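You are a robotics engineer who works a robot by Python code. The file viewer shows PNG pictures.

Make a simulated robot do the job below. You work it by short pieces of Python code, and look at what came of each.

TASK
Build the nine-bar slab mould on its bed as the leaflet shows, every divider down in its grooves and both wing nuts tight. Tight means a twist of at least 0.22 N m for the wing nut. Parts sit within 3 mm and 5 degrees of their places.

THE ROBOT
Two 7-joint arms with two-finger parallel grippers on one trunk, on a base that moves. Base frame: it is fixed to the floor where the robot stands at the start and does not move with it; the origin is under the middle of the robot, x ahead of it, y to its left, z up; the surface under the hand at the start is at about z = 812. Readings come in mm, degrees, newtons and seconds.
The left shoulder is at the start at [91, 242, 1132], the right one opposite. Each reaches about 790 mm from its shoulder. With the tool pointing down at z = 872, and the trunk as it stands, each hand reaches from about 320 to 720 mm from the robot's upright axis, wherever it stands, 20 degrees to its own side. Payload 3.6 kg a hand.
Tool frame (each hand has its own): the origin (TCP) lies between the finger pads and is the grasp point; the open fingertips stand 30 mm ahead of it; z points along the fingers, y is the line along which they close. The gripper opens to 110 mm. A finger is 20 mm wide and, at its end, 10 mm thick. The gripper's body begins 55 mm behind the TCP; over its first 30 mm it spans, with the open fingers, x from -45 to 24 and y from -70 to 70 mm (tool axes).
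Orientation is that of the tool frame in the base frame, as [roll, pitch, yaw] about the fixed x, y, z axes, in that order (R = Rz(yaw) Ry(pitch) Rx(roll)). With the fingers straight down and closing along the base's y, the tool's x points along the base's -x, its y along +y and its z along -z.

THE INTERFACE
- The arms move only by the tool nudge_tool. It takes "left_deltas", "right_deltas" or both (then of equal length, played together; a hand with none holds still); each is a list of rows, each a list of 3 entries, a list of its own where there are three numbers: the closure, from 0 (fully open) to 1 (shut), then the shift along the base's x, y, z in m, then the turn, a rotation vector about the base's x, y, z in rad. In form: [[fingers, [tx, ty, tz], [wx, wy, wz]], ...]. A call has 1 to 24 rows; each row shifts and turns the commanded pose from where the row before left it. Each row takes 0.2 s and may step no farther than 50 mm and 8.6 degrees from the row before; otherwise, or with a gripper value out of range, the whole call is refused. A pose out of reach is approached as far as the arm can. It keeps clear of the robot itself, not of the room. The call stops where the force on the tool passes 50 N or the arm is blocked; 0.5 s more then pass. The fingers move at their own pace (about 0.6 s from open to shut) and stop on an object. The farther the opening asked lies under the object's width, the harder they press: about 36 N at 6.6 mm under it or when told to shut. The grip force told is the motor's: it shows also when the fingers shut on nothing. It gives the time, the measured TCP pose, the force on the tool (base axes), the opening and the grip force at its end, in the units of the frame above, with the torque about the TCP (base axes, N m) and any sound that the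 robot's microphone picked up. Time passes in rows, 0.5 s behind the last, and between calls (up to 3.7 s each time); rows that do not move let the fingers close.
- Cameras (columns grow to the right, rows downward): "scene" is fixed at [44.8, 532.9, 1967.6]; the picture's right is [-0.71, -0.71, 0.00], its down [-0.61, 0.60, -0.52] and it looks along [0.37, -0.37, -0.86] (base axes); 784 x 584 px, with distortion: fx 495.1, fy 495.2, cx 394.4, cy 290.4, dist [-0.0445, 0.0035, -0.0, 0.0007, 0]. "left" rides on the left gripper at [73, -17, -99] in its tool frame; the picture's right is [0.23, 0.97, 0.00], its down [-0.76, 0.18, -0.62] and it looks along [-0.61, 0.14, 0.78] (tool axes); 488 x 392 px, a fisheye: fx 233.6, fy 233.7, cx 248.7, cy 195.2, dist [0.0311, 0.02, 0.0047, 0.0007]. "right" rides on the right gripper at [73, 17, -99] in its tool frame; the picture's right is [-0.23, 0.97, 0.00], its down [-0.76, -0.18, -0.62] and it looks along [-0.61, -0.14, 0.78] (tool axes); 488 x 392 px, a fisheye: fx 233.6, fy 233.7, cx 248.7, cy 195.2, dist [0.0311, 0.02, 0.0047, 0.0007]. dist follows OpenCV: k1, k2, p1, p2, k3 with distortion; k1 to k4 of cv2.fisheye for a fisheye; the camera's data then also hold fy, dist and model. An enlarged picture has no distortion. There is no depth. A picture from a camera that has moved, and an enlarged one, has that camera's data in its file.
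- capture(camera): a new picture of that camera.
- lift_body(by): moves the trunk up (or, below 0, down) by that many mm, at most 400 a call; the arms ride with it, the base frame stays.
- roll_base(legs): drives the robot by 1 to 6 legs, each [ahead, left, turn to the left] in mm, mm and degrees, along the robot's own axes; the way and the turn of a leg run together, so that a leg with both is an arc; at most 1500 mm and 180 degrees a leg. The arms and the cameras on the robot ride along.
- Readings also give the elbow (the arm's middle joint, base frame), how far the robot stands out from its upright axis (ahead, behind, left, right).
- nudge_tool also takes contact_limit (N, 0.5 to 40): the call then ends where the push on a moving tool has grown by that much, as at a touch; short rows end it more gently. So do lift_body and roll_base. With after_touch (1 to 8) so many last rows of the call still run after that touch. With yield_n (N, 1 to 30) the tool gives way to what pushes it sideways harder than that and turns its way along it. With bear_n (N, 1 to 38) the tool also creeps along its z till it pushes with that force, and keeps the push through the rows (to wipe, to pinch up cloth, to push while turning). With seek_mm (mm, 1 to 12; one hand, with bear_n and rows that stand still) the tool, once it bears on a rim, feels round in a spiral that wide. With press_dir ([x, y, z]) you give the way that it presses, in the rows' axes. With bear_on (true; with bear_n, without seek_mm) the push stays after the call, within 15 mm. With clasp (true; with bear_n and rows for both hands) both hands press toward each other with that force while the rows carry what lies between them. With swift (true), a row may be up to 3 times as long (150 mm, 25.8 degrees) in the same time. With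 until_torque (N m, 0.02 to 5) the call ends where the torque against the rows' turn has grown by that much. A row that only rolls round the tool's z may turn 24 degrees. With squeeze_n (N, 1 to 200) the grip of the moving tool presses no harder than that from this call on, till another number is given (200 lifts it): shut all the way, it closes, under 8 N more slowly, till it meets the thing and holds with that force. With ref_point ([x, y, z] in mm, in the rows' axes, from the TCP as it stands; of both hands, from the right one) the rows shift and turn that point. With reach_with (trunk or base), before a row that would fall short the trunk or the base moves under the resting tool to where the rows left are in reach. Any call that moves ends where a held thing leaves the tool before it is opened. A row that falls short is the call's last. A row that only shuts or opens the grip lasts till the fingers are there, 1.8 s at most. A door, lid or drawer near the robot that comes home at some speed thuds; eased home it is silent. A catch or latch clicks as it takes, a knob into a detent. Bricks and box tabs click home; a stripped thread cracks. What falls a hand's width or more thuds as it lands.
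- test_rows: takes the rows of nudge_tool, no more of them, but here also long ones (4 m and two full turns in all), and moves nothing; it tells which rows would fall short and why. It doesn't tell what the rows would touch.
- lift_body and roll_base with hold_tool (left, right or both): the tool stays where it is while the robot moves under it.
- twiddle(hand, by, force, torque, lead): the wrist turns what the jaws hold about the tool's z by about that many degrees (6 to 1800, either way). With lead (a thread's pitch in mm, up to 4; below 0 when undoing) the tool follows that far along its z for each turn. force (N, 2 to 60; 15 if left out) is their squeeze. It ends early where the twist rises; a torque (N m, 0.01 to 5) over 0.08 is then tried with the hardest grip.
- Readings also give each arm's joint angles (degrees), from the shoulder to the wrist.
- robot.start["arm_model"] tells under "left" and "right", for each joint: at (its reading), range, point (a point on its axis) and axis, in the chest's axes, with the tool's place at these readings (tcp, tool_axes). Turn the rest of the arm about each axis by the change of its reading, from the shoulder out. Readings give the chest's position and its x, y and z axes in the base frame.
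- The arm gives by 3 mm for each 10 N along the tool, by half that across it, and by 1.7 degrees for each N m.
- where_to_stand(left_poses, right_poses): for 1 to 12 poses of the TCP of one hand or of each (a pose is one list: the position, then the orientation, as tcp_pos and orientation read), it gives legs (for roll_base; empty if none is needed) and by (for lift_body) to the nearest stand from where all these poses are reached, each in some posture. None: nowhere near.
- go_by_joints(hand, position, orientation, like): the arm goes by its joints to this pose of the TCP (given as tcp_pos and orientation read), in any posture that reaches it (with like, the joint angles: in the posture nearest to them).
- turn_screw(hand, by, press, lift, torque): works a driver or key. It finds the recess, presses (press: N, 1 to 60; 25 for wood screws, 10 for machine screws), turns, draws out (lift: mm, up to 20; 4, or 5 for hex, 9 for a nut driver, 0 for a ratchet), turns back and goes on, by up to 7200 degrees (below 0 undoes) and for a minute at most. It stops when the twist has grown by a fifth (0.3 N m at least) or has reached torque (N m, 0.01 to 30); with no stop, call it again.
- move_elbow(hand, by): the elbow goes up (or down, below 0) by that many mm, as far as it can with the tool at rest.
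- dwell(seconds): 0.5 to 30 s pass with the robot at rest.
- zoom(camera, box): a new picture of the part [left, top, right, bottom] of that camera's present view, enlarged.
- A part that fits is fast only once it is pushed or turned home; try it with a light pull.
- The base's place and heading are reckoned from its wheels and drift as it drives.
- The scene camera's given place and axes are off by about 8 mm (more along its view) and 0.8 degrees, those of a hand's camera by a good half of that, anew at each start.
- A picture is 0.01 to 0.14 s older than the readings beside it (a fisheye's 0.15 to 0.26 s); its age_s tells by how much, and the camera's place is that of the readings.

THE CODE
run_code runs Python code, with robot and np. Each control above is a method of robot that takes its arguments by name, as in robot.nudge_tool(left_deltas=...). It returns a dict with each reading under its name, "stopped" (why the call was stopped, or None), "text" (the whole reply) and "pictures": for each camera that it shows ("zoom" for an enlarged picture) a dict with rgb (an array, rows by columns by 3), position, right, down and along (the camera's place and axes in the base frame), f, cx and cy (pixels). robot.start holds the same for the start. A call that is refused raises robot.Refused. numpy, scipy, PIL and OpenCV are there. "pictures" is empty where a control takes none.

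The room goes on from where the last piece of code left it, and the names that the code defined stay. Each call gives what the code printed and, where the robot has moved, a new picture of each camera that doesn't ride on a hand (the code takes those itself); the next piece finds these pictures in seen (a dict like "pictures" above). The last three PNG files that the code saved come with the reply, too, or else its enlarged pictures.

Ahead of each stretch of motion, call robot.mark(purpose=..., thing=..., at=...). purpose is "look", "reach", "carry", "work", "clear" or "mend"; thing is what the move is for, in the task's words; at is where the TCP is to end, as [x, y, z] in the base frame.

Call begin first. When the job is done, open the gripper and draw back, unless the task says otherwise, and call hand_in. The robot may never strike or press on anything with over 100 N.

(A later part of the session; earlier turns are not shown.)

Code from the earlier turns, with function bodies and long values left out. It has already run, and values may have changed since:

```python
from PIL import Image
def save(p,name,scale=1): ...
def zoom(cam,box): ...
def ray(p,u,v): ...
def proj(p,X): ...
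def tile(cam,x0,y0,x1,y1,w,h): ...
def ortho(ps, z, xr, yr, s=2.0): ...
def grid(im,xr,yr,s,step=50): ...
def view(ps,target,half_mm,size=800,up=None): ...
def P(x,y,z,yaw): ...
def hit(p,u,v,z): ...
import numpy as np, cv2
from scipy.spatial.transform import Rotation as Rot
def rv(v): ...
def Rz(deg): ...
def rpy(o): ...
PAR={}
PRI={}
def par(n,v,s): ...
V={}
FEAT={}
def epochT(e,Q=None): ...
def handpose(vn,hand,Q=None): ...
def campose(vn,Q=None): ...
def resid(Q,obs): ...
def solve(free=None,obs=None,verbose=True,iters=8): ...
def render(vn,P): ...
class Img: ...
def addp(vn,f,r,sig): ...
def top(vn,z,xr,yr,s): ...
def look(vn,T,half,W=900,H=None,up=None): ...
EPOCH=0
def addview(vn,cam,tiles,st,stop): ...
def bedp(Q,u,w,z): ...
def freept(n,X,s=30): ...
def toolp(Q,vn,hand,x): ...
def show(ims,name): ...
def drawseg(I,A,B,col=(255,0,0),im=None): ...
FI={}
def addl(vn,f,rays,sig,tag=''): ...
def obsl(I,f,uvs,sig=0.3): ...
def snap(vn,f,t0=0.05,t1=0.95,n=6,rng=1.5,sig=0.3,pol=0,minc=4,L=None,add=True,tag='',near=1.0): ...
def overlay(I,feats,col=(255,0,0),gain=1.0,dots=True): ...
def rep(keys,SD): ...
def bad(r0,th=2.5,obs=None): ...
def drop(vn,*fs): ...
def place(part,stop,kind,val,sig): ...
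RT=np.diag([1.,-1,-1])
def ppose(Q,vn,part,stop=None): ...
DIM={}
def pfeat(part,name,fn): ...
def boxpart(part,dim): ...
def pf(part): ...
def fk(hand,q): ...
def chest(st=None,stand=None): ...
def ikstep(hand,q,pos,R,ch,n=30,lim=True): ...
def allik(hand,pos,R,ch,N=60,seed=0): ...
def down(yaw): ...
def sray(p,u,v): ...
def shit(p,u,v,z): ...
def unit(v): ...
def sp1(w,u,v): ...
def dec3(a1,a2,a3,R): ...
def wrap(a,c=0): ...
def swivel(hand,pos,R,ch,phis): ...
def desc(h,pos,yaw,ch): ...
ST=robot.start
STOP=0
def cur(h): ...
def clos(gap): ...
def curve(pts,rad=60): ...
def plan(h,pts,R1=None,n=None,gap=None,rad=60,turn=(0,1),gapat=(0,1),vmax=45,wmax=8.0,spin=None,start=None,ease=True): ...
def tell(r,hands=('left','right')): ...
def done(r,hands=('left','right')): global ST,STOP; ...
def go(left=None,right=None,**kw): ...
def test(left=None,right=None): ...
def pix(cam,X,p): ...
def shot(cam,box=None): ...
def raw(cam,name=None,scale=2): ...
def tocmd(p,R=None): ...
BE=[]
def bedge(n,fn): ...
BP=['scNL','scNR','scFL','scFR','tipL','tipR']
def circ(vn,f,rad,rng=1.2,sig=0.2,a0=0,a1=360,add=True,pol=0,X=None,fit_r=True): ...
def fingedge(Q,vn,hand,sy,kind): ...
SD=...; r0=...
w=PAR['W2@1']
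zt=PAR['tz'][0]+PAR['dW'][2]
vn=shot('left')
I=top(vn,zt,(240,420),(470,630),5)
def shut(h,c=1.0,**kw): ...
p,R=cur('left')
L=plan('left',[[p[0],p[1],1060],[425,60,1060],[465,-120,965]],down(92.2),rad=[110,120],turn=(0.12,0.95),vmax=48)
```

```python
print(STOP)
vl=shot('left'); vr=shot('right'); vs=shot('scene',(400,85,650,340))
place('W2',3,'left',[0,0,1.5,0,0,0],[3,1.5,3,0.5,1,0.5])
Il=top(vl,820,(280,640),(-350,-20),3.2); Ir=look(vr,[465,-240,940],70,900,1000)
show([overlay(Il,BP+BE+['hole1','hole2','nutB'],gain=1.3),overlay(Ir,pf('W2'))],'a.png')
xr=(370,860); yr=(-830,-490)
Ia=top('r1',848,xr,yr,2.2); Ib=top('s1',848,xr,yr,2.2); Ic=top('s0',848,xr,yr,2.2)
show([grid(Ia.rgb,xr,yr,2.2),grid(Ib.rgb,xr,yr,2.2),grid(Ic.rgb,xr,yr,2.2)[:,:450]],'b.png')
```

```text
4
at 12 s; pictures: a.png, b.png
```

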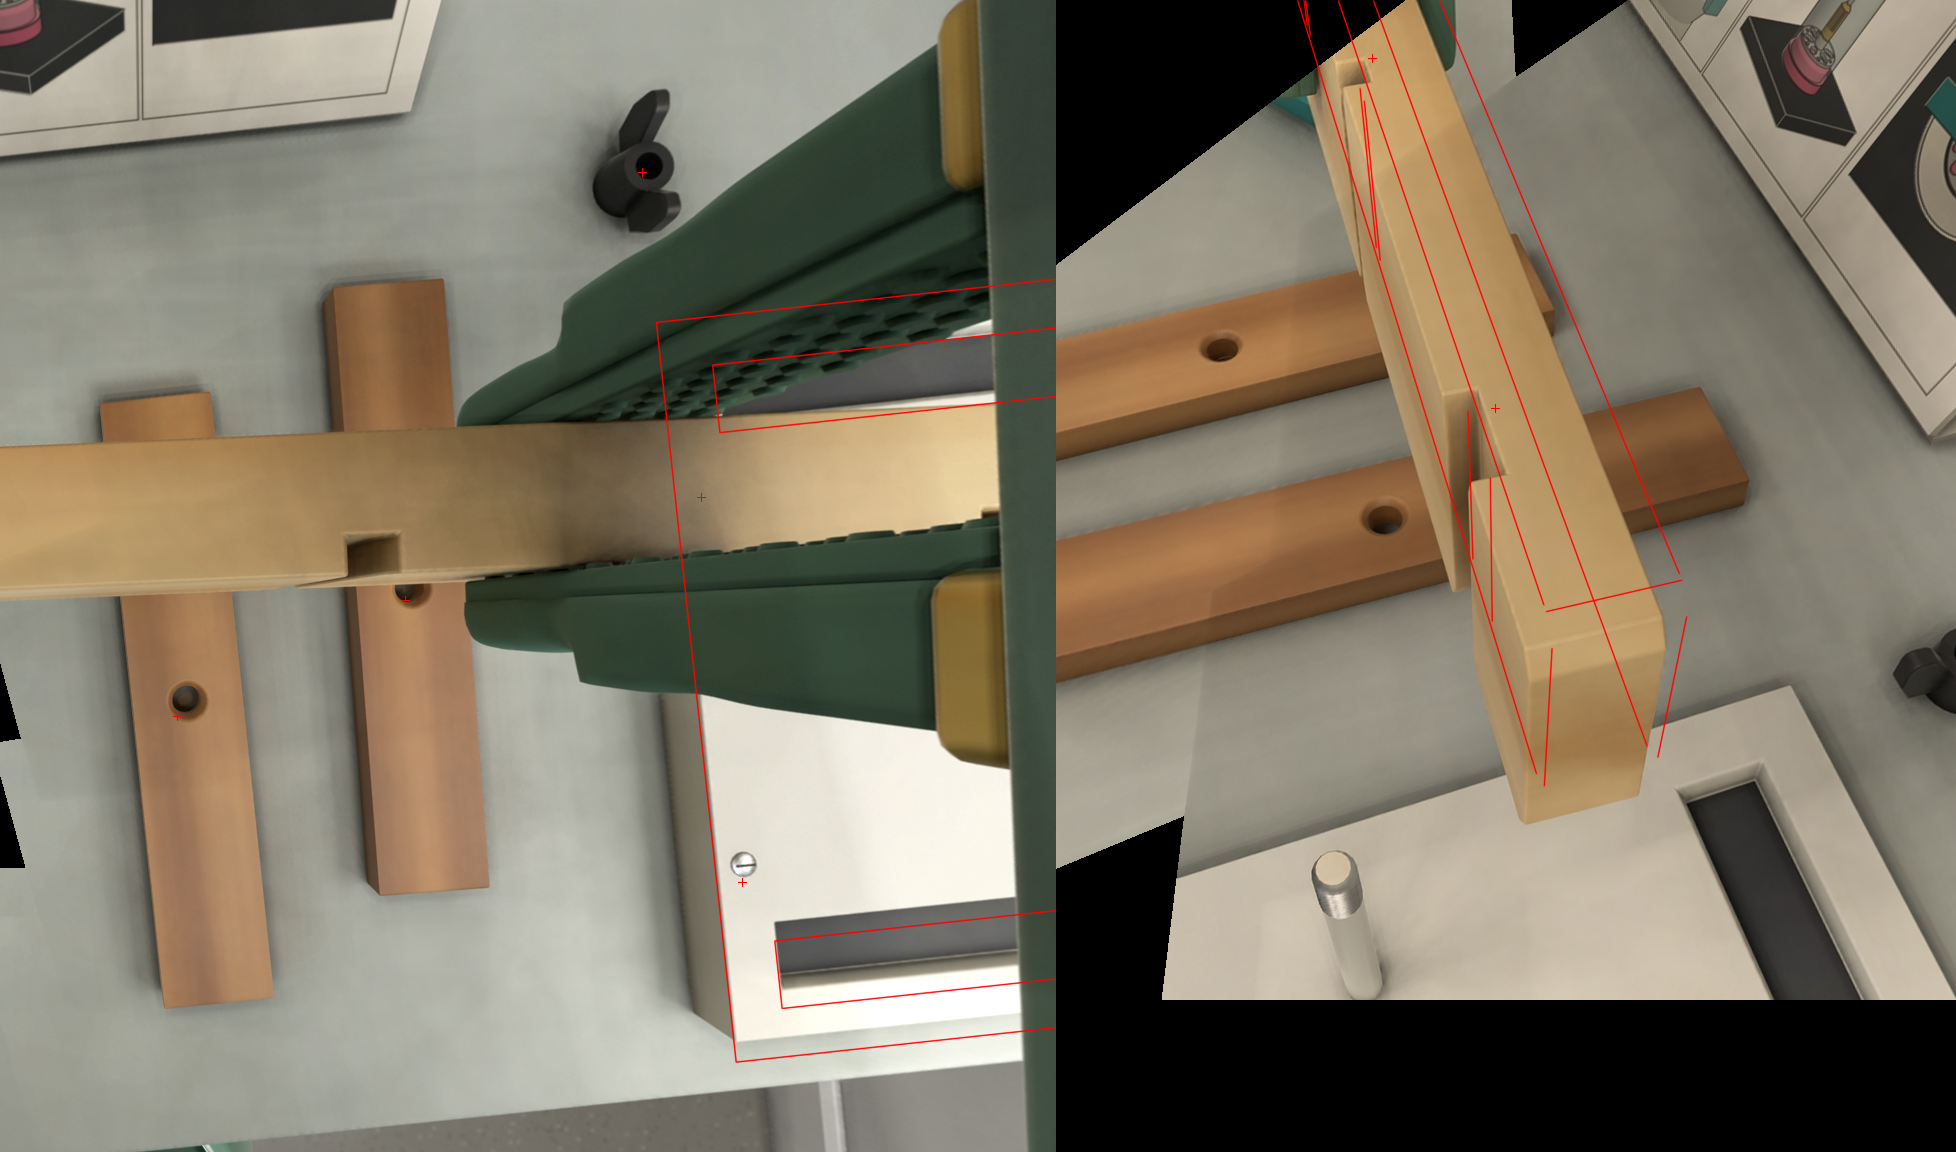

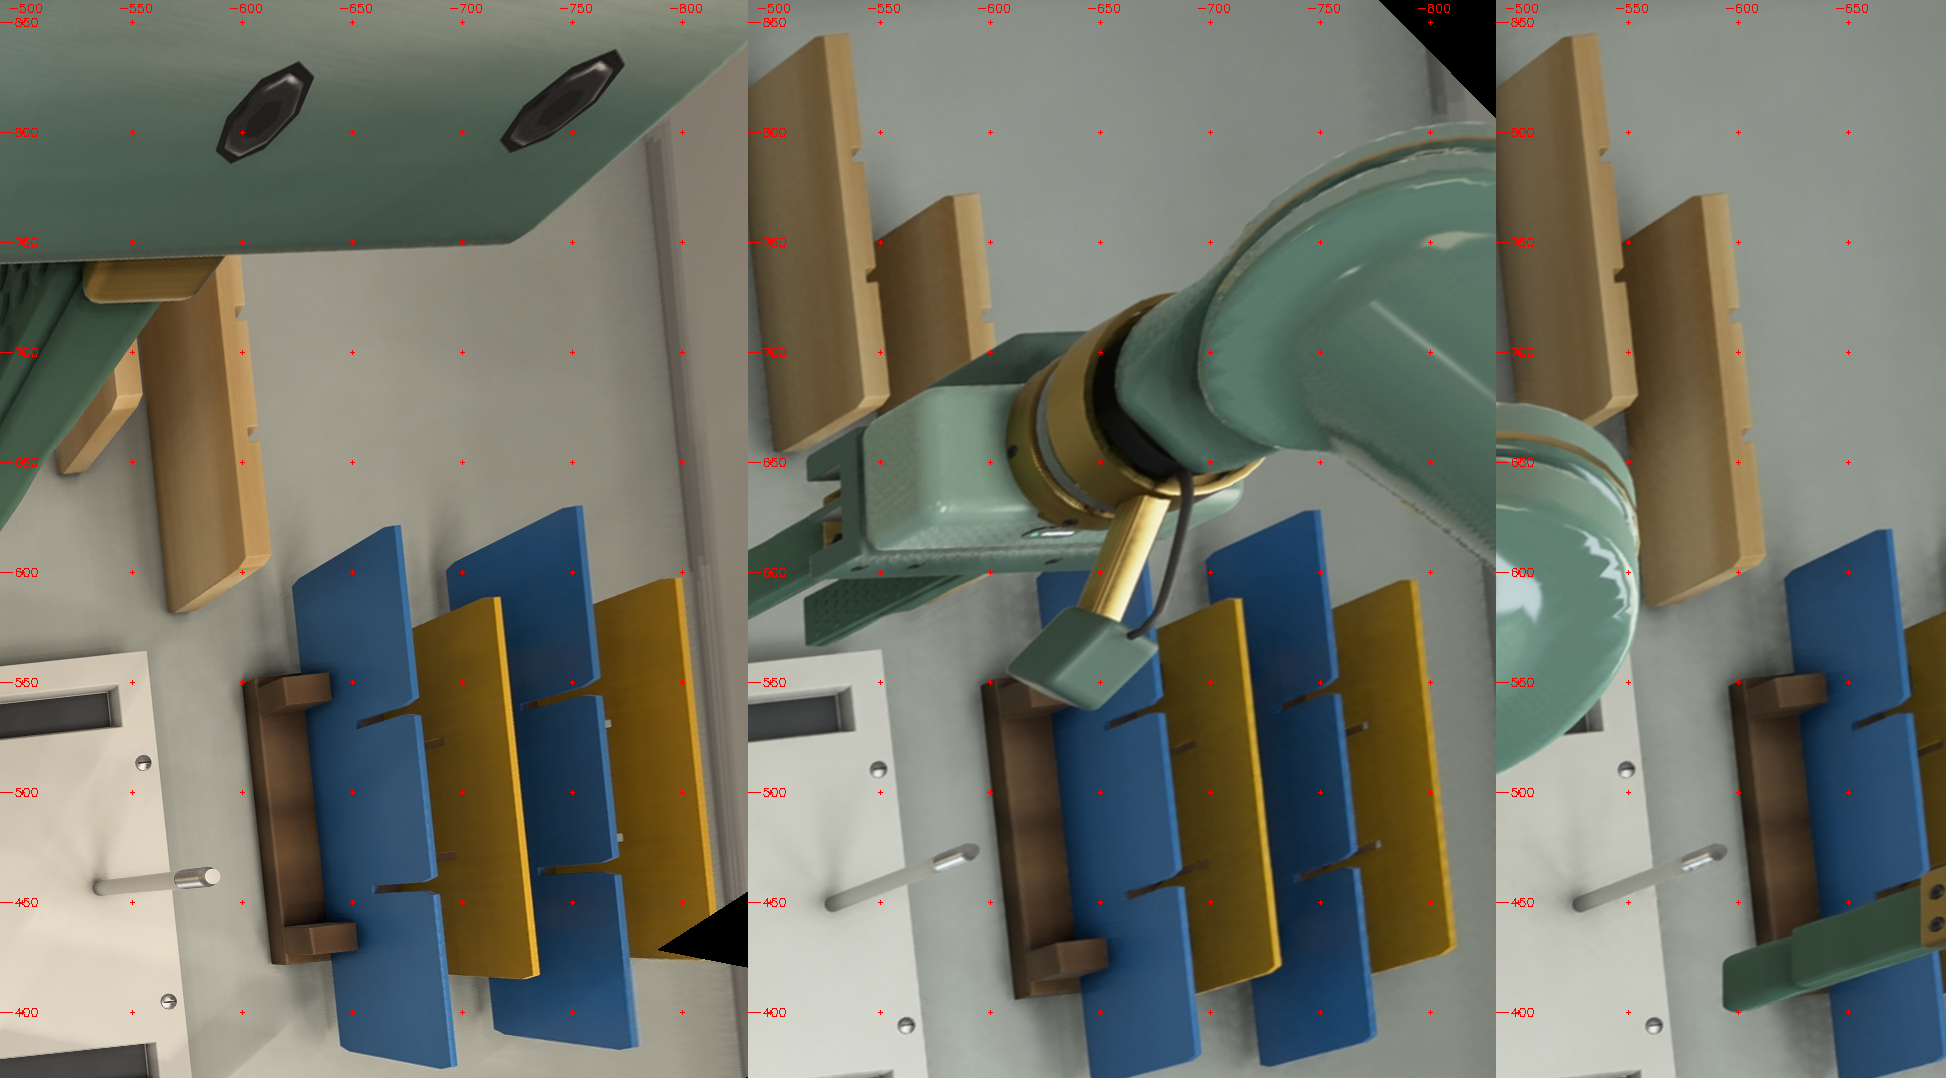

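```python
for f,uv in dict(hole1=(187,701),nutB=(649,165),scNL=(743,864),bcNL=(735,1042),chNLf=(775,921),chNLn=(782,989),bbNL=(693,1011)).items(): Il.obs(f,*uv,0.35)
for f,uv in dict(tipL=(278,867),hole1=(165,347),hole2=(328,517),bcFL=(735,686),chFLf=(707,762),chFLn=(619,790)).items(): Ir.obs(f,*uv,0.3)
obsl(Ir,'W2.t-',[(380,50),(585,570)],0.25); obsl(Ir,'W2.t+',[(300,120),(460,630)],0.3); obsl(Ir,'W2.v-+',[(473,700),(470,790)],0.3); obsl(Ir,'W2.v--',[(605,665),(588,770)],0.3)
obsl(Ir,'W2.b+',[(330,345),(445,750)],0.4)
Il.obs('W2.m2',374,556,0.4); obsl(Il,'W2.t-',[(20,446),(440,428),(900,408)],0.25)
PRI['fing']=(np.array([1,10,30.]),np.array([2,0.4,3]))
SD,r0=solve(); rep(['c_scene','c_left','c_right','k_left','k_right','bed','bedd','tz','fing','dW','W2@3']+[k for k in PAR if k.startswith('n_')],SD); bad(r0,1.8)
```

```text
iters 7 n 326 rms 0.67
c_scene [-2.61  4.37 -8.52 -0.48 -0.69 -0.12] +- [2.12 1.97 1.93 0.08 0.09 0.05]
c_left [ 1.6   2.52  2.43 -0.21 -0.54 -0.15] +- [0.31 1.05 1.34 0.08 0.07 0.05]
c_right [ -3.14  -0.93 -12.25  -0.01  -0.14  -0.08] +- [0.36 1.06 1.34 0.09 0.08 0.06]
k_left [-0.43  0.25  0.23  0.01  0.03 -0.  ] +- [0.27 0.28 0.27 0.03 0.03 0.03]
k_right [ 0.43 -0.27 -0.21 -0.01 -0.    0.  ] +- [0.27 0.28 0.27 0.03 0.03 0.03]
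bed [ 443.95 -413.44  822.78    6.14] +- [0.4  0.44 1.71 0.05]
bedd [115.3  177.33  89.74 161.39  10.61 169.7   59.86 141.8   64.71] +- [0.16 0.25 0.12 0.21 0.09 0.21 0.1  0.22 0.24]
tz [805.8] +- [1.73]
fing [ 2.13 10.22 28.64] +- [0.13 0.06 1.67]
dW [159.62   8.86  48.93  39.44   1.9  122.79   6.36] +- [0.27 0.08 0.42 0.14 0.15 0.2  0.15]
W2@3 [-5.59  1.84  0.86 -0.56 -0.18 -0.06] +- [0.52 0.33 1.79 0.29 0.59 0.16]
n_0_left [ 0.2  -0.23 -0.46  0.11 -0.01  0.08] +- [0.26 0.26 0.25 0.06 0.07 0.06]
n_0_right [-0.31 -0.23  0.2  -0.09  0.11 -0.02] +- [0.26 0.26 0.25 0.06 0.06 0.05]
n_1_left [ 0.26 -0.11  0.11 -0.04 -0.04  0.03] +- [0.26 0.24 0.28 0.08 0.08 0.07]
n_1_right [ 0.68  0.06 -0.39  0.02 -0.08  0.04] +- [0.24 0.25 0.25 0.06 0.07 0.06]
n_2_left [-0.07  0.04  0.01  0.    0.   -0.02] +- [0.27 0.25 0.29 0.08 0.08 0.08]
n_2_right [0. 0. 0. 0. 0. 0.] +- [0.3  0.3  0.3  0.08 0.08 0.08]
n_4_left [-0.82  0.54  0.58  0.01  0.23 -0.11] +- [0.26 0.27 0.27 0.07 0.07 0.06]
n_4_right [ 0.06 -0.1  -0.02  0.02 -0.04  0.  ] +- [0.24 0.25 0.28 0.06 0.07 0.06]
  off: l0 hole1 [0.73 0.  ]
  off: l1 f_left1p [0.53 0.47 0.43]
  off: r1 f_right-1m [ 0.27  0.05 -0.05 -0.06]
  off: r1 f_right-1t [-0.26  0.29]
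  off: l4 hole1 [0.21 0.94]
  off: l4 nutB [-1.53  0.02]
  off: l4 bbNL [ 1.03 -0.15]
  off: r4 chFLn [ 0.07 -0.56]
at 12 s; pictures: none, as the robot has not moved
```

```python
for vn in('r1','l2','r4'):
    p,R=V[vn]['tcp']['right']; print(vn,p,Rot.from_matrix(R).as_euler('xyz',degrees=True))
print(V['r1']['pos'],V['r4']['pos'])
for vn in('l0','l1','l2','l4','r0','r1','r4'):
    p,R=V[vn]['tcp'][V[vn]['cam']]; print(vn,R.T@(V[vn]['pos']-p),Rot.from_matrix(R.T@V[vn]['R']).as_euler('xyz',degrees=True))
def tooltop(vn,h,z=0,xr=(-60,100),yr=(-45,45),s=8):
    p,R=handpose(vn,h); R=R@RT
    return Img(vn,p+R@np.array([xr[0],yr[1],z]),R[:,0]/s,-R[:,1]/s,int((xr[1]-xr[0])*s),int((yr[1]-yr[0])*s))
A=tooltop('l2','left',2,yr=(-30,30)); B=tooltop('l4','left',2,yr=(-30,30))
Image.fromarray(np.vstack([overlay(A,pf('W2'),gain=1.3),overlay(B,pf('W2'),gain=1.3)])).save('a.png')
```

```text
r1 [ 520.  -374.5 1000.1] [-179.8   -0.4 -178. ]
l2 [ 519.9 -374.4 1000.2] [-179.9   -0.3 -177.9]
r4 [ 520.4 -374.8  999.9] [-179.9   -0.3 -177.9]
[ 445.7 -360.2 1100. ] [ 446.2 -360.5 1099.9]
l0 [ 72.6  -16.63 -99.63] [-38.39   0.06  76.75]
l1 [ 75.81 -18.16 -99.9 ] [-38.58   0.03  76.87]
l2 [ 73.59 -17.54 -98.91] [-38.53  -0.02  76.87]
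l4 [ 71.84 -17.25 -98.8 ] [-38.65   0.02  76.96]
r0 [ 71.87  16.53 -99.5 ] [-38.51  -0.01 103.15]
r1 [ 74.45  16.54 -99.44] [-38.64  -0.01 103.1 ]
r4 [ 74.15  16.84 -99.64] [-38.51  -0.13 103.17]
at 12 s; pictures: a.png
```

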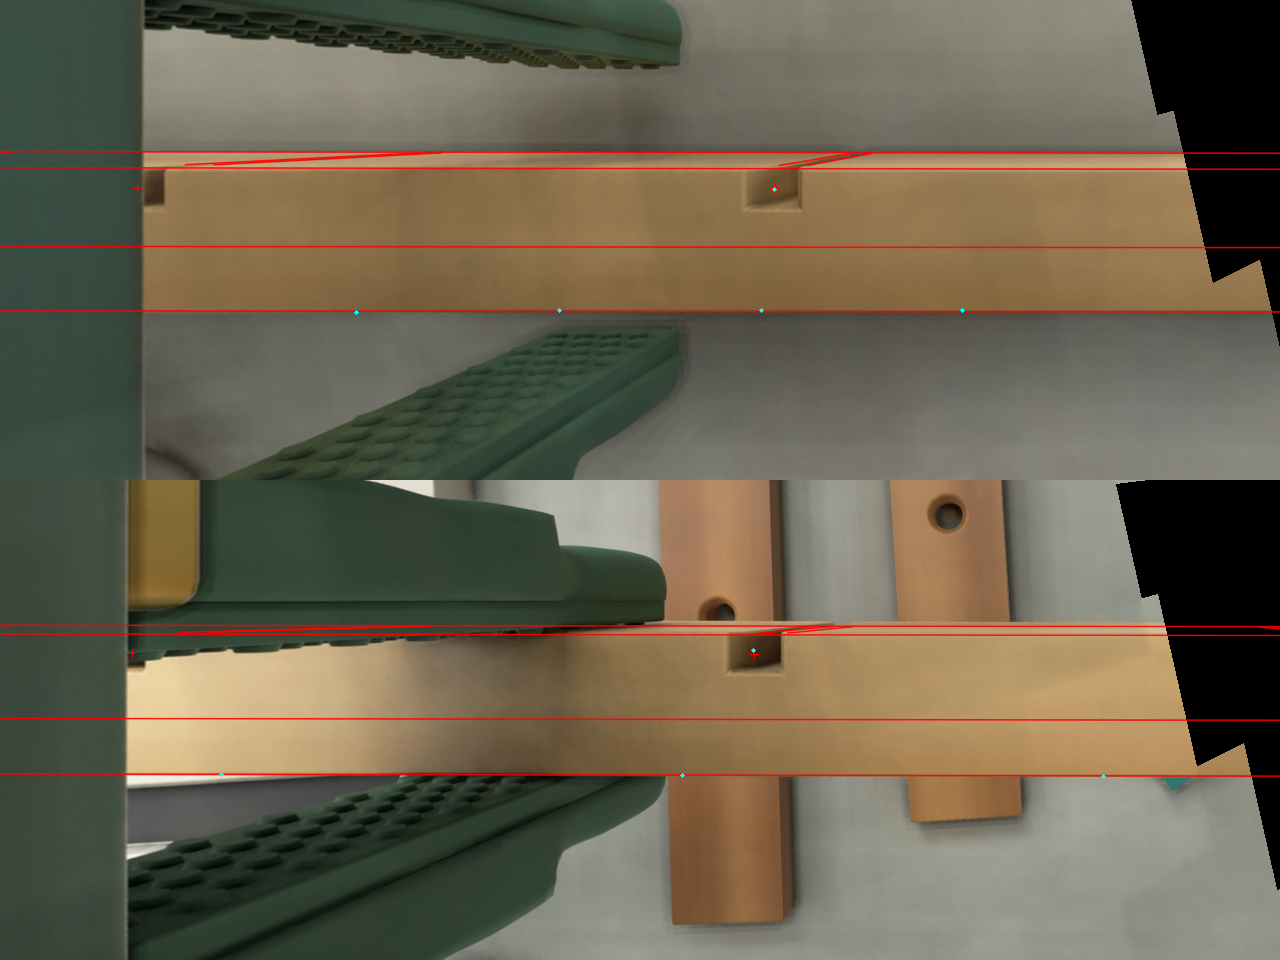

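```python
MOUNT={'left':(np.array([73,-17,-99.]),rpy([-38.52,0,76.87])),'right':(np.array([73,17,-99.]),rpy([-38.52,0,103.13]))}
def campose(vn,Q=None):
    Q=PAR if Q is None else Q
    v=V[vn]; c=Q['c_'+v['cam']]
    if v['cam']=='scene':
        return v['pos']+v['R']@c[:3], v['R']@rv(np.radians(c[3:]))
    p,R=handpose(vn,v['cam'],Q); pc,Rc=MOUNT[v['cam']]
    return p+R@(pc+Rc@c[:3]), R@Rc@rv(np.radians(c[3:]))
for k in list(PAR):
    if k.startswith('fo_'): del PAR[k]; del PRI[k]
    if k.startswith('n_'): PRI[k]=(np.zeros(6),np.array([2,2,2,.3,.3,.3]))
PRI['fing']=(np.array([1,10,30.]),np.array([2,0.4,1]))
SD,r0=solve(iters=12); rep(['c_scene','c_left','c_right','bed','bedd','tz','fing','dW','W2@1','W2@3'],SD); bad(r0,1.8)
def camtcp(vn):
    v=V[vn]; h=v['cam']; pc,Rc=MOUNT[h]; R=v['R']@Rc.T; p0,R0=v['tcp'][h]
    return np.r_[v['pos']-R@pc-p0,np.degrees(Rot.from_matrix(R@R0.T).as_rotvec())]
for vn in V:
    if V[vn]['cam']!='scene':
        k='n_%s_%s'%(V[vn]['stop'],V[vn]['cam']); print(vn,'fit',PAR[k],'cam',camtcp(vn),'sd',SD[k])
```

```text
iters 6 n 326 rms 0.73
c_scene [-4.74  5.02 -6.06 -0.5  -0.7  -0.12] +- [2.53 2.23 2.79 0.09 0.1  0.09]
c_left [ 2.67  2.43  5.49 -0.05 -0.34 -0.12] +- [0.27 0.64 0.76 0.14 0.11 0.08]
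c_right [-3.15 -0.38 -8.61  0.09 -0.11  0.01] +- [0.34 0.66 0.78 0.14 0.12 0.09]
bed [ 446.13 -412.6   819.35    6.15] +- [1.03 1.14 1.36 0.1 ]
bedd [115.44 177.47  89.84 161.5   10.63 169.74  59.91 141.79  64.73] +- [0.28 0.45 0.22 0.4  0.09 0.41 0.16 0.37 0.28]
tz [802.3] +- [1.39]
fing [ 1.12 10.02 29.19] +- [0.11 0.06 0.9 ]
dW [159.82   8.92  48.73  39.51   1.9  122.93   6.36] +- [0.41 0.09 0.48 0.16 0.15 0.32 0.15]
W2@1 [340.14 550.49   0.     0.     0.   187.55] +- [1.24 1.4  0.01 0.01 0.01 0.22]
W2@3 [-6.12 -0.44 -3.24 -0.59 -0.58  0.07] +- [0.59 0.28 1.43 0.3  0.61 0.19]
  off: l1 f_left-1p [0.24 0.46]
  off: l1 f_left1t [0.77]
  off: r1 f_right-1t [-1.09 -0.53]
l0 fit [ 0.89 -0.41 -0.58  0.03 -0.04  0.11] cam [0.13 0.58 0.46 0.03 0.14 0.12] sd [0.9  0.9  0.92 0.1  0.15 0.13]
r0 fit [ 0.8  -0.3   0.26 -0.11  0.07  0.06] cam [ 1.1  -0.51  0.49 -0.01  0.01 -0.02] sd [1.11 1.19 0.97 0.13 0.17 0.13]
l1 fit [-0.6  -1.55  0.48 -0.15 -0.12 -0.15] cam [-2.54 -1.44  0.99  0.05 -0.05  0.  ] sd [1.19 1.28 1.19 0.22 0.23 0.16]
r1 fit [ 0.33  0.38 -1.   -0.07 -0.06  0.11] cam [-1.22 -0.53  0.61 -0.03 -0.12  0.03] sd [1.02 1.12 0.91 0.16 0.17 0.13]
l2 fit [ 0.22 -0.74  0.2  -0.01  0.05 -0.19] cam [-0.48 -0.64 -0.07 -0.01 -0.02 -0.  ] sd [1.26 1.32 1.53 0.3  0.3  0.23]
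l4 fit [-1.45  1.95  2.85  0.18  0.29 -0.08] cam [-0.21 -1.41 -0.03 -0.12 -0.06 -0.09] sd [0.92 1.   1.05 0.24 0.15 0.15]
r4 fit [-0.76 -0.57 -0.39  0.08 -0.01  0.07] cam [-1.2  -0.47  0.64 -0.12  0.03 -0.04] sd [1.03 1.07 1.16 0.17 0.18 0.15]
at 12 s; pictures: none, as the robot has not moved
```

```python
def addview(vn,cam,tiles,st,stop):
    p=tiles[0]; R=np.stack([p['right'],p['down'],p['along']],1); U,_,Wt=np.linalg.svd(R); R=U@Wt
    V[vn]=dict(cam=cam,tiles=tiles,pos=np.array(p['position'],float),R=R,epoch=EPOCH,stop=stop,
       tcp={h:(np.array(st[h+'_tcp_pos'],float),rpy(st[h+'_orientation'])) for h in('left','right')},gap={h:st[h+'_finger_gap'] for h in('left','right')})
    for h in('left','right'):
        if 'n_%s_%s'%(stop,h) not in PAR: par('n_%s_%s'%(stop,h),np.zeros(6),[1.3,1.3,1.3,.2,.2,.2])
robot.mark(purpose='carry',thing='first long wall',at=[532,-402,963])
r=done(robot.roll_base(legs=[[45.5,-317,4.1]])); print(r['stands out'],r['chest axes'])
EPOCH=1; par('ep1',np.zeros(4),[8,8,1,0.3])
show([raw('left'),raw('right')],'a.png')
```

```text
t 15.1 stopped: None
  left [529.1, -394.9, 963.4] [179.9, 0.2, 97.0] F [-0.1, -0.2, -1.3] T [0.04, 0.01, 0.0] gap 17.8 grip 36.1 
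     q [95.4, -10.5, -78.4, 72.0, 123.9, -124.3, 36.9] elbow [435.3, -124.0, 1106.5]
  right [605.3, -642.5, 1001.2] [-179.9, -0.4, -173.5] F [-0.3, 0.2, 0.7] T [-0.01, 0.03, 0.0] gap 45.0 grip 0.0 
     q [-30.9, 133.3, 28.3, 93.5, 144.9, -81.5, 44.6] elbow [357.2, -750.0, 1281.4]
  chest [128.4, -305.8, 1137.2] base [61.4, -310.0, 4.4]
[581.0, 295.0, 304.0, 536.0] [[0.9773, 0.0782, -0.197], [-0.0797, 0.9968, 0.0001], [0.1963, 0.0156, 0.9804]]
at 15 s; pictures: scene, a.png
```

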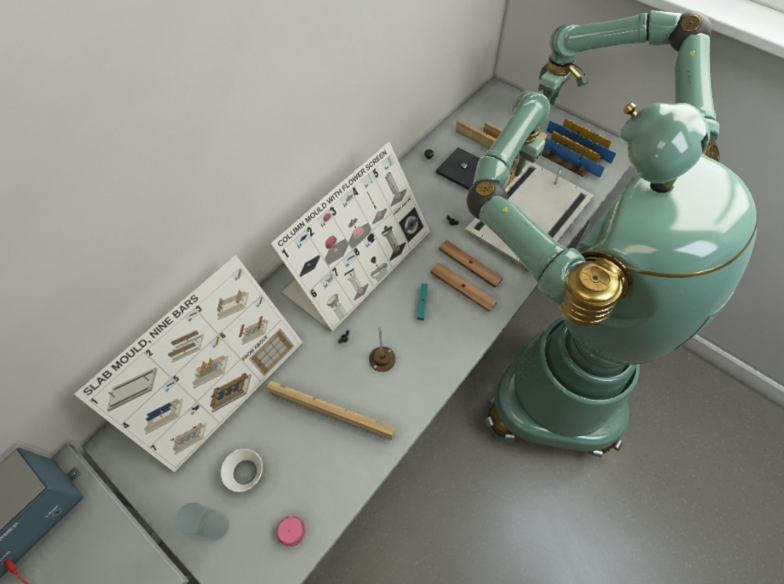

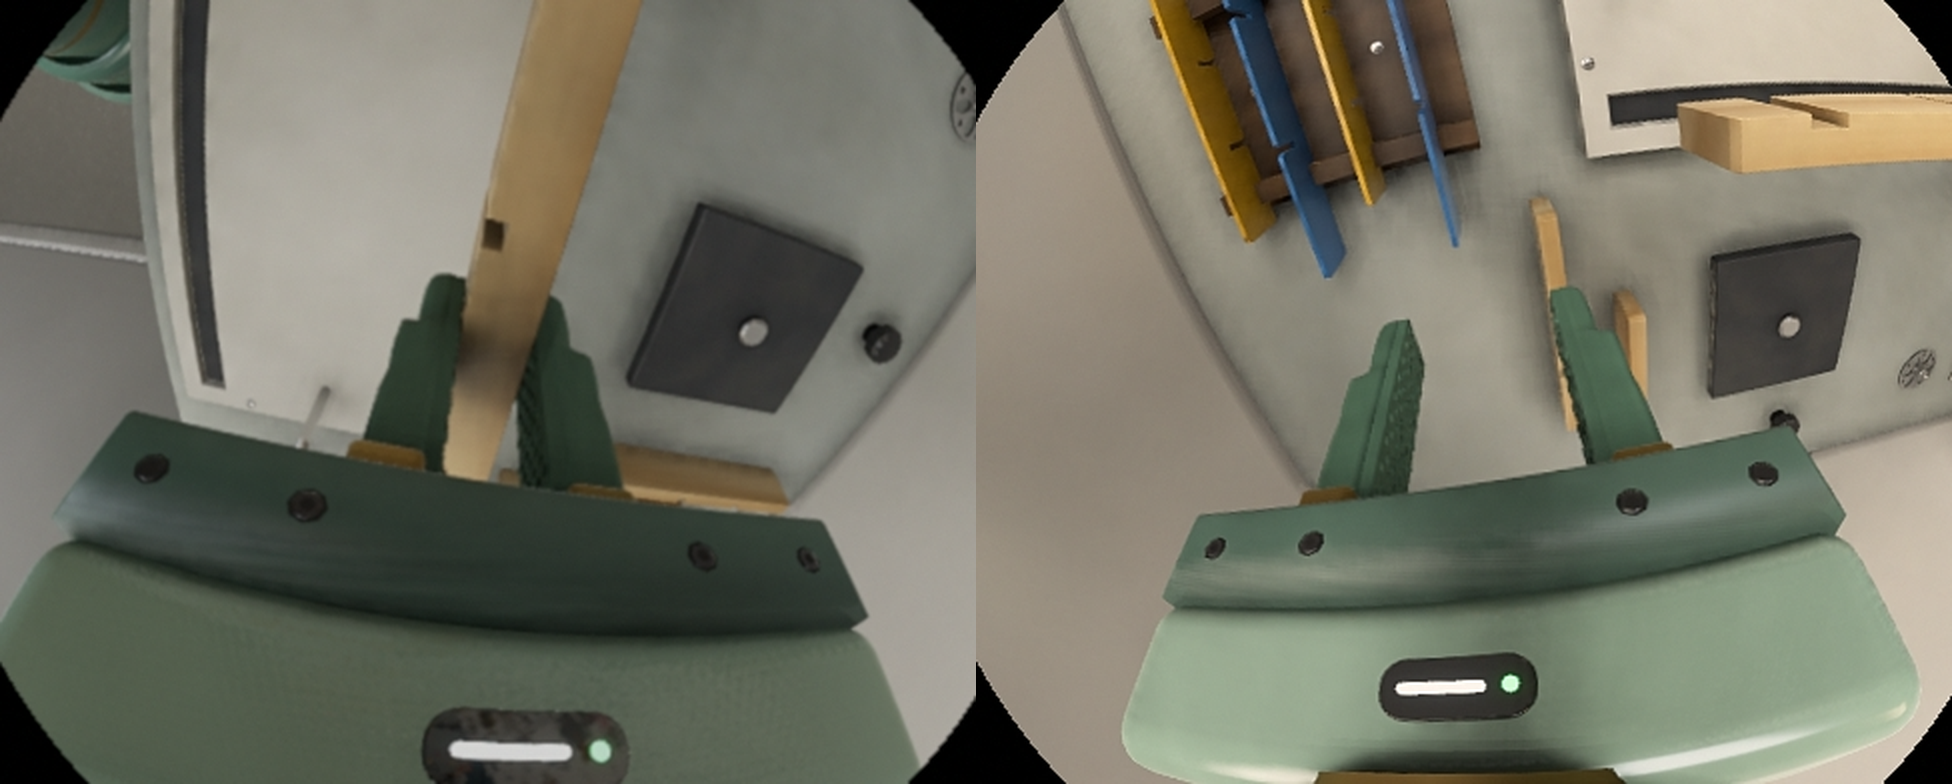

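```python
vl=shot('left'); vr=shot('right'); vs=shot('scene',(400,85,650,300))
Il=top(vl,820,(310,800),(-620,-250),2.4); Ir=top(vr,820,(420,800),(-830,-300),2.0)
show([overlay(Il,BP+BE,gain=1.3),overlay(Ir,BP+BE)],'a.png')
Ir2=look(vr,[520,-540,900],80,900,900); Is=look(vs,[500,-400,880],200,900,900)
show([overlay(Ir2,pf('W2')+BE+BP),overlay(Is,pf('W2'))],'b.png')
```

```text
at 15 s; pictures: a.png, b.png
```

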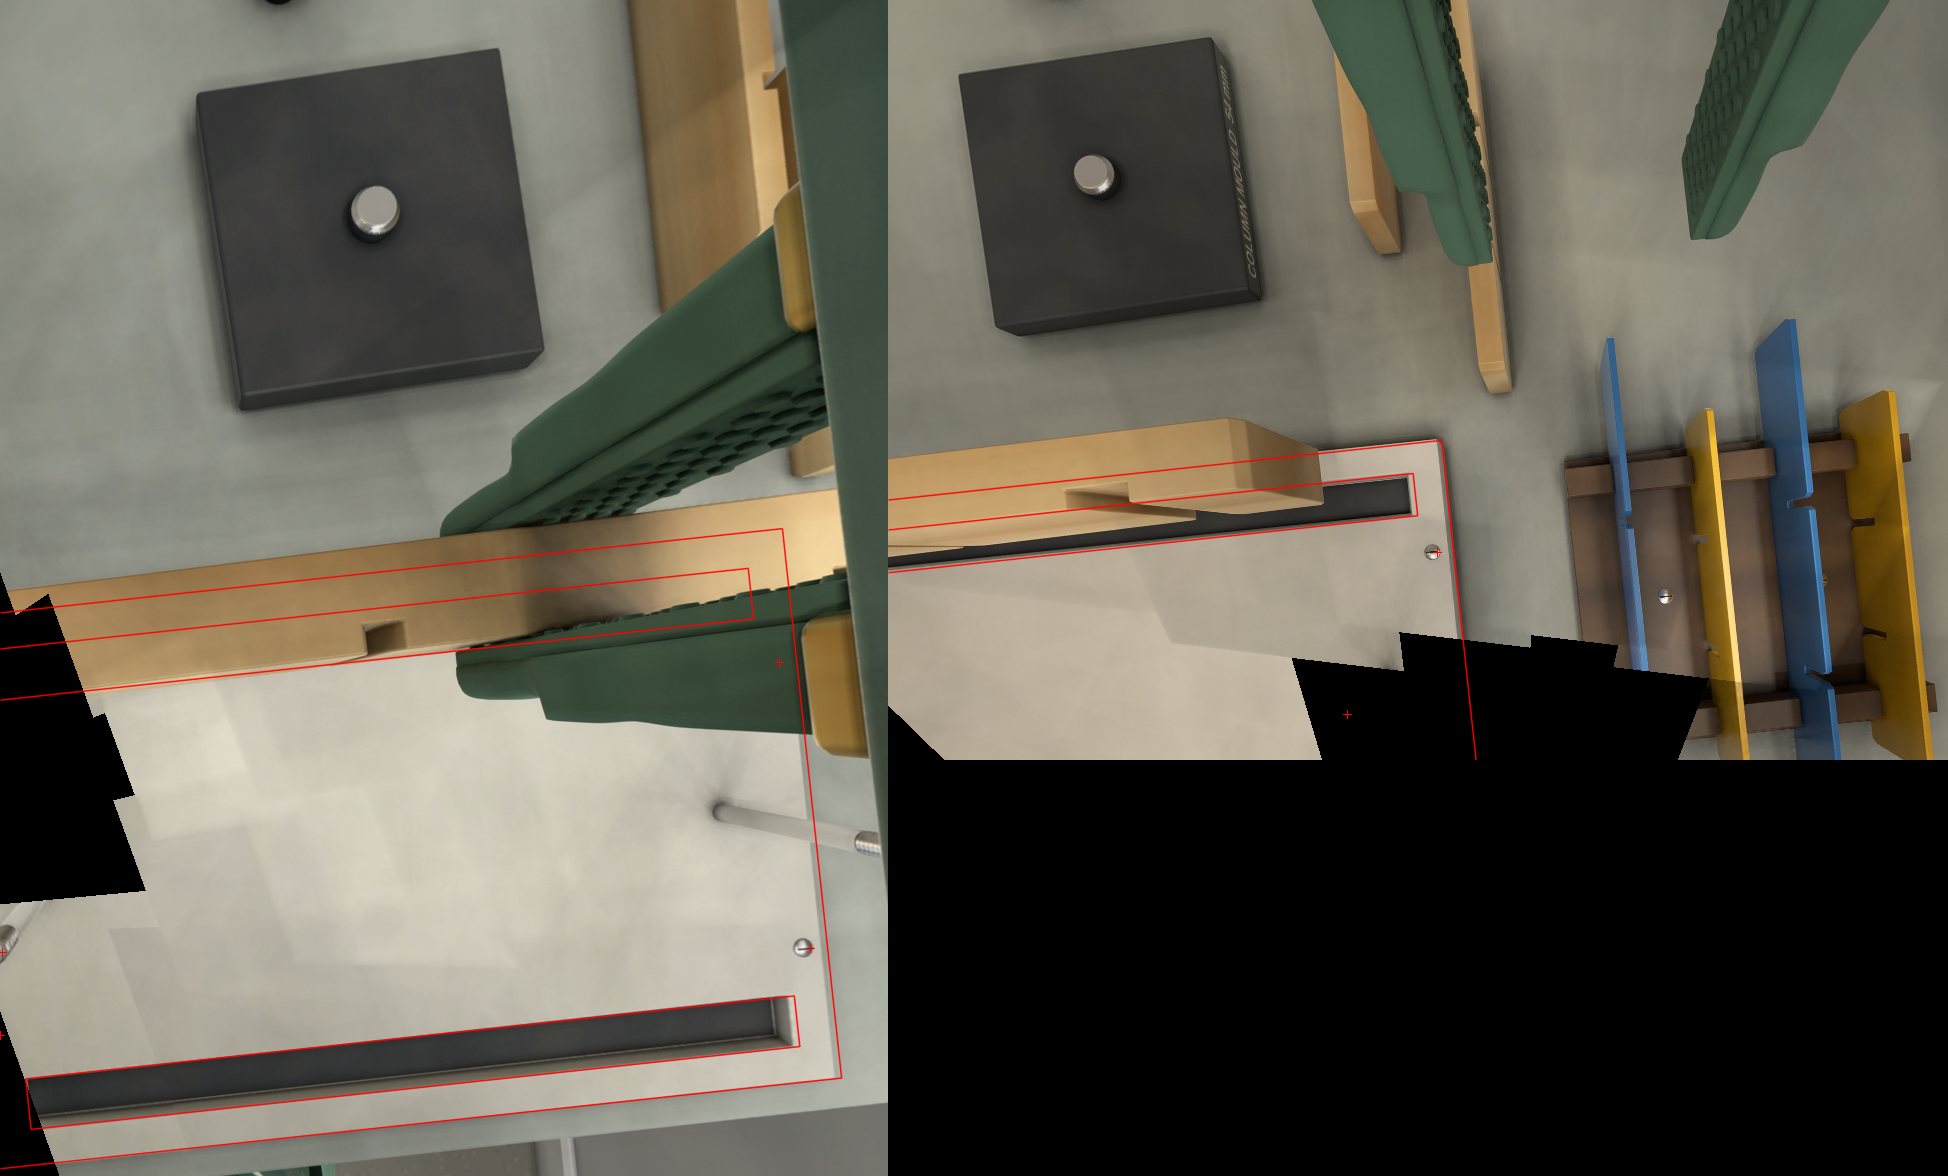

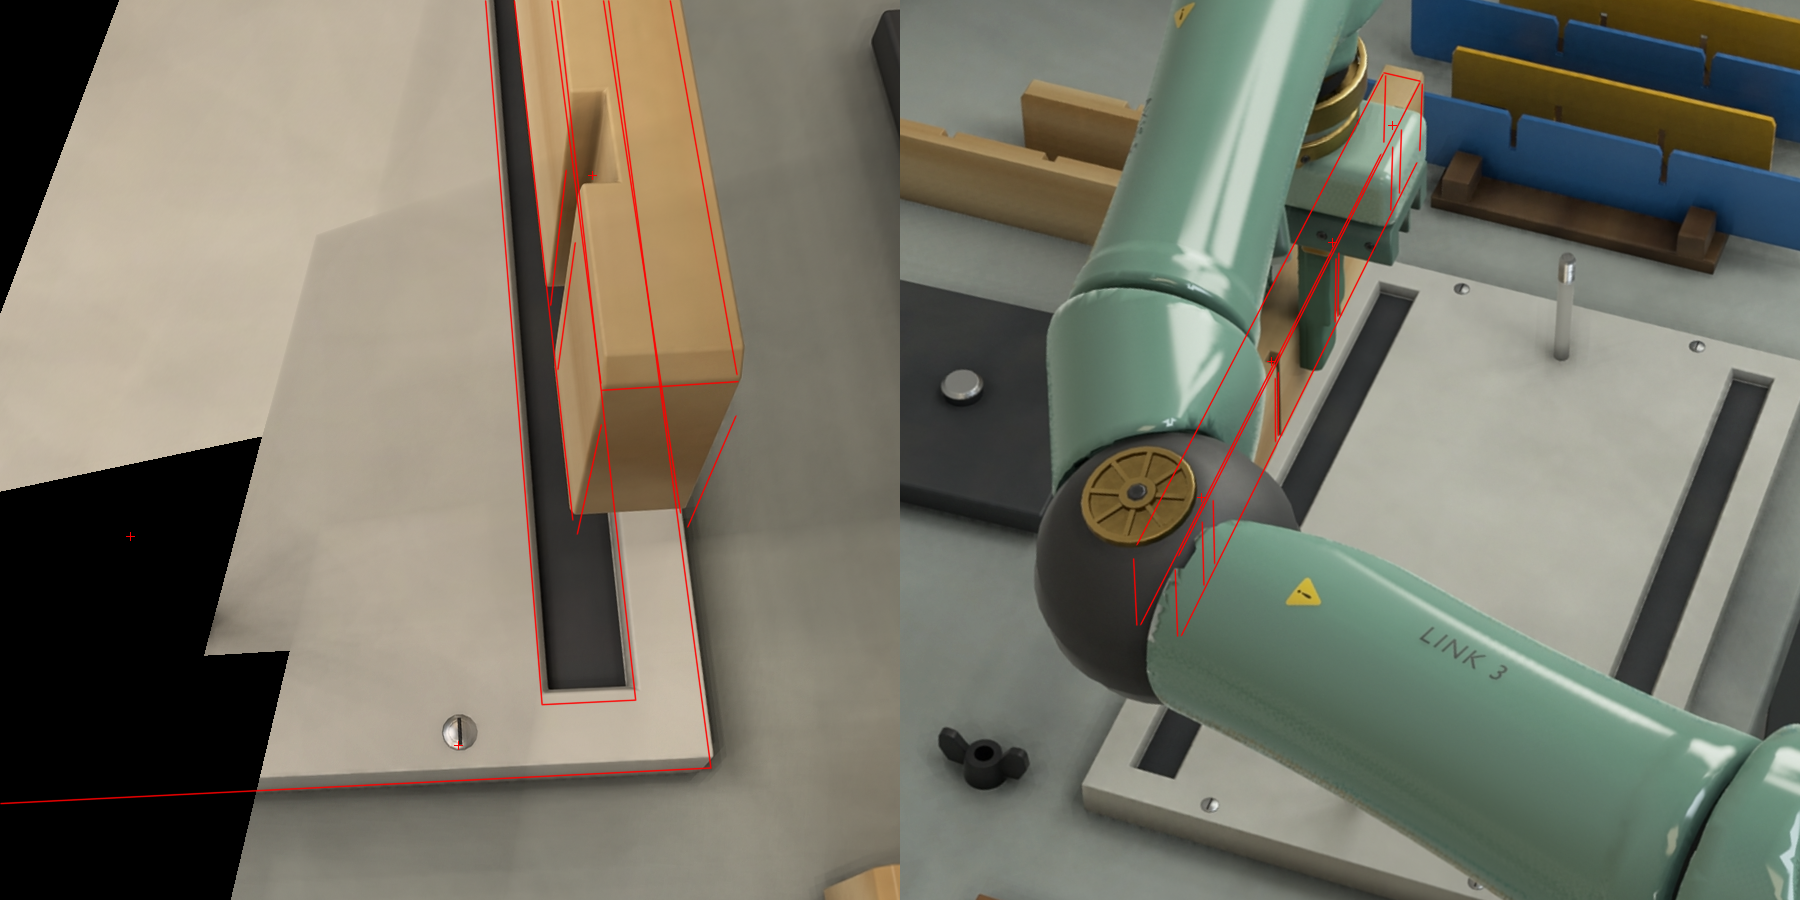

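```python
par('chW',[3],[1])
def cfeat(part,ch):
    for nx,sx in(('+',1),('-',-1)):
        for ny,sy in(('+',1),('-',-1)):
            for nm,fn in(('ct',lambda d,c:(d[0]-c,0)),('cm',lambda d,c:(d[0],-c)),('cb',lambda d,c:(d[0],-d[2]+c)),('cf',lambda d,c:(d[0]-c,-d[2]))):
                def F(Q,vn,fn=fn,sx=sx,sy=sy):
                    p,R=ppose(Q,vn,part); d=Q[DIM[part]]; x,z=fn(d,Q[ch][0]); return p+R@np.array([sx*x,sy*d[1],z])
                FEAT['%s:%s%s%s'%(part,nm,nx,ny)]=F
for w in('W1','W2'): cfeat(w,'chW')
for f,uv in {'W2:ct-+':(604,356),'W2:ct--':(743,348),'W2:cm-+':(603,388),'W2:cm--':(740,379),'W2:cb-+':(577,514),'W2:cb--':(684,508),'W2.m0':(595,137),'scFR':(459,732),'chFRn':(542,692),'chFRf':(637,689),'bcFR':(709,757)}.items(): Ir2.obs(f,*uv,0.3)
obsl(Ir2,'W2.t-',[(683,10),(735,290)],0.25); obsl(Ir2,'ceFn',[(489,20),(535,600)],0.3)
for i,(a,b) in enumerate(zip([(197,93),(499,48),(543,349),(240,396),(376,208)],[(71,75),(324,37),(361,288),(108,326),(204,172)])):
    freept('pl%d'%i,Il.hit(*a,820)); Il.obs('pl%d'%i,*a,0.5 if i<4 else 0.3); Ir.obs('pl%d'%i,*b,0.5 if i<4 else 0.3)
for f,uv in dict(scNR=(802,947),chNRf=(789,995),chNRn=(794,1045),bcNR=(834,1078),footR=(721,811)).items(): Il.obs(f,*uv,0.45)
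obsl(Il,'ceNf',[(60,1075),(700,1005)],0.4)
Il.obs('W2.m2',385,637,0.4); obsl(Il,'W2.t-',[(60,583),(430,537),(820,490)],0.25)
Is.obs('W2.m2',373,357,0.7); Is.obs('W2:ct--',486,66,0.7); Is.obs('W2:ct-+',522,70,0.7)
SD,r0=solve(iters=10)
for vn in('s0','s1','r1','l5','r5'): print(vn,circ(vn,'pl4',7.2,rng=1.5,sig=0.3 if vn[0]!='s' else 0.4,add=False))
rep(['c_scene','c_left','c_right','ep1','bed','bedd','tz','fing','dW','chW','W2@3','p_pl4','n_4_left','n_5_left','n_5_right'],SD); bad(r0,1.8)
Ia=look('s1',PAR['p_pl4'],100,640); Ib=look('r1',PAR['p_pl4'],100,640); Ic=look('r4',[465,-270,940],45,640,640)
PL=['pl%d'%i for i in range(5)]
show([overlay(Ia,PL),overlay(Ib,PL),overlay(Ic,[f for f in FEAT if f.startswith('W2:')]+['W2.m0'])],'a.png')
```

```text
iters 7 n 395 rms 0.74
s0 [-0.57 -1.24  7.91  0.14]
s1 [-0.55 -1.2   7.97  0.18]
r1 [-0.83 -0.53  8.05  0.04]
l5 [ 0.93 -0.28  8.15  0.06]
r5 [0.29 1.   8.18 0.08]
c_scene [-4.82  4.84 -5.56 -0.52 -0.7  -0.14] +- [2.44 2.14 2.67 0.08 0.1  0.09]
c_left [ 2.66  2.26  5.69 -0.07 -0.34 -0.11] +- [0.26 0.62 0.76 0.12 0.1  0.08]
c_right [-3.18 -0.67 -8.41  0.03 -0.09 -0.01] +- [0.33 0.64 0.77 0.13 0.11 0.08]
ep1 [-0.34 -1.59  0.07 -0.02] +- [1.47 1.56 0.17 0.29]
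bed [ 446.19 -412.35  819.21    6.17] +- [1.02 1.1  1.25 0.1 ]
bedd [115.39 177.37  89.83 161.45  10.63 169.65  59.89 141.77  64.7 ] +- [0.26 0.42 0.21 0.38 0.08 0.39 0.15 0.35 0.27]
tz [802.11] +- [1.3]
fing [ 1.11 10.02 29.41] +- [0.11 0.06 0.89]
dW [159.93   8.85  48.94  39.52   1.9  122.88   6.36] +- [0.38 0.06 0.41 0.16 0.15 0.31 0.15]
chW [2.93] +- [0.21]
W2@3 [-5.22 -0.01 -0.74 -0.49 -0.23  0.01] +- [0.42 0.18 1.13 0.24 0.27 0.13]
p_pl4 [ 710.63 -407.16  823.62] +- [1.36 1.32 1.52]
n_4_left [-1.33  1.02  2.97  0.48  0.38 -0.06] +- [0.91 0.94 0.96 0.22 0.14 0.14]
n_5_left [ 0.2   0.56  0.41 -0.17 -0.08 -0.05] +- [0.99 1.01 0.75 0.13 0.13 0.15]
n_5_right [-0.21 -0.6  -0.79  0.06 -0.16  0.09] +- [1.   1.01 0.93 0.16 0.14 0.16]
  off: l1 f_left1t [0.78]
  off: r1 f_right-1t [-1.1  -0.54]
  off: r4 tipL [ 0.58 -0.  ]
  off: r4 chFLn [ 0.1  -0.59]
  off: r5 W2:cb-- [ 0.06 -0.65]
at 15 s; pictures: a.png
```

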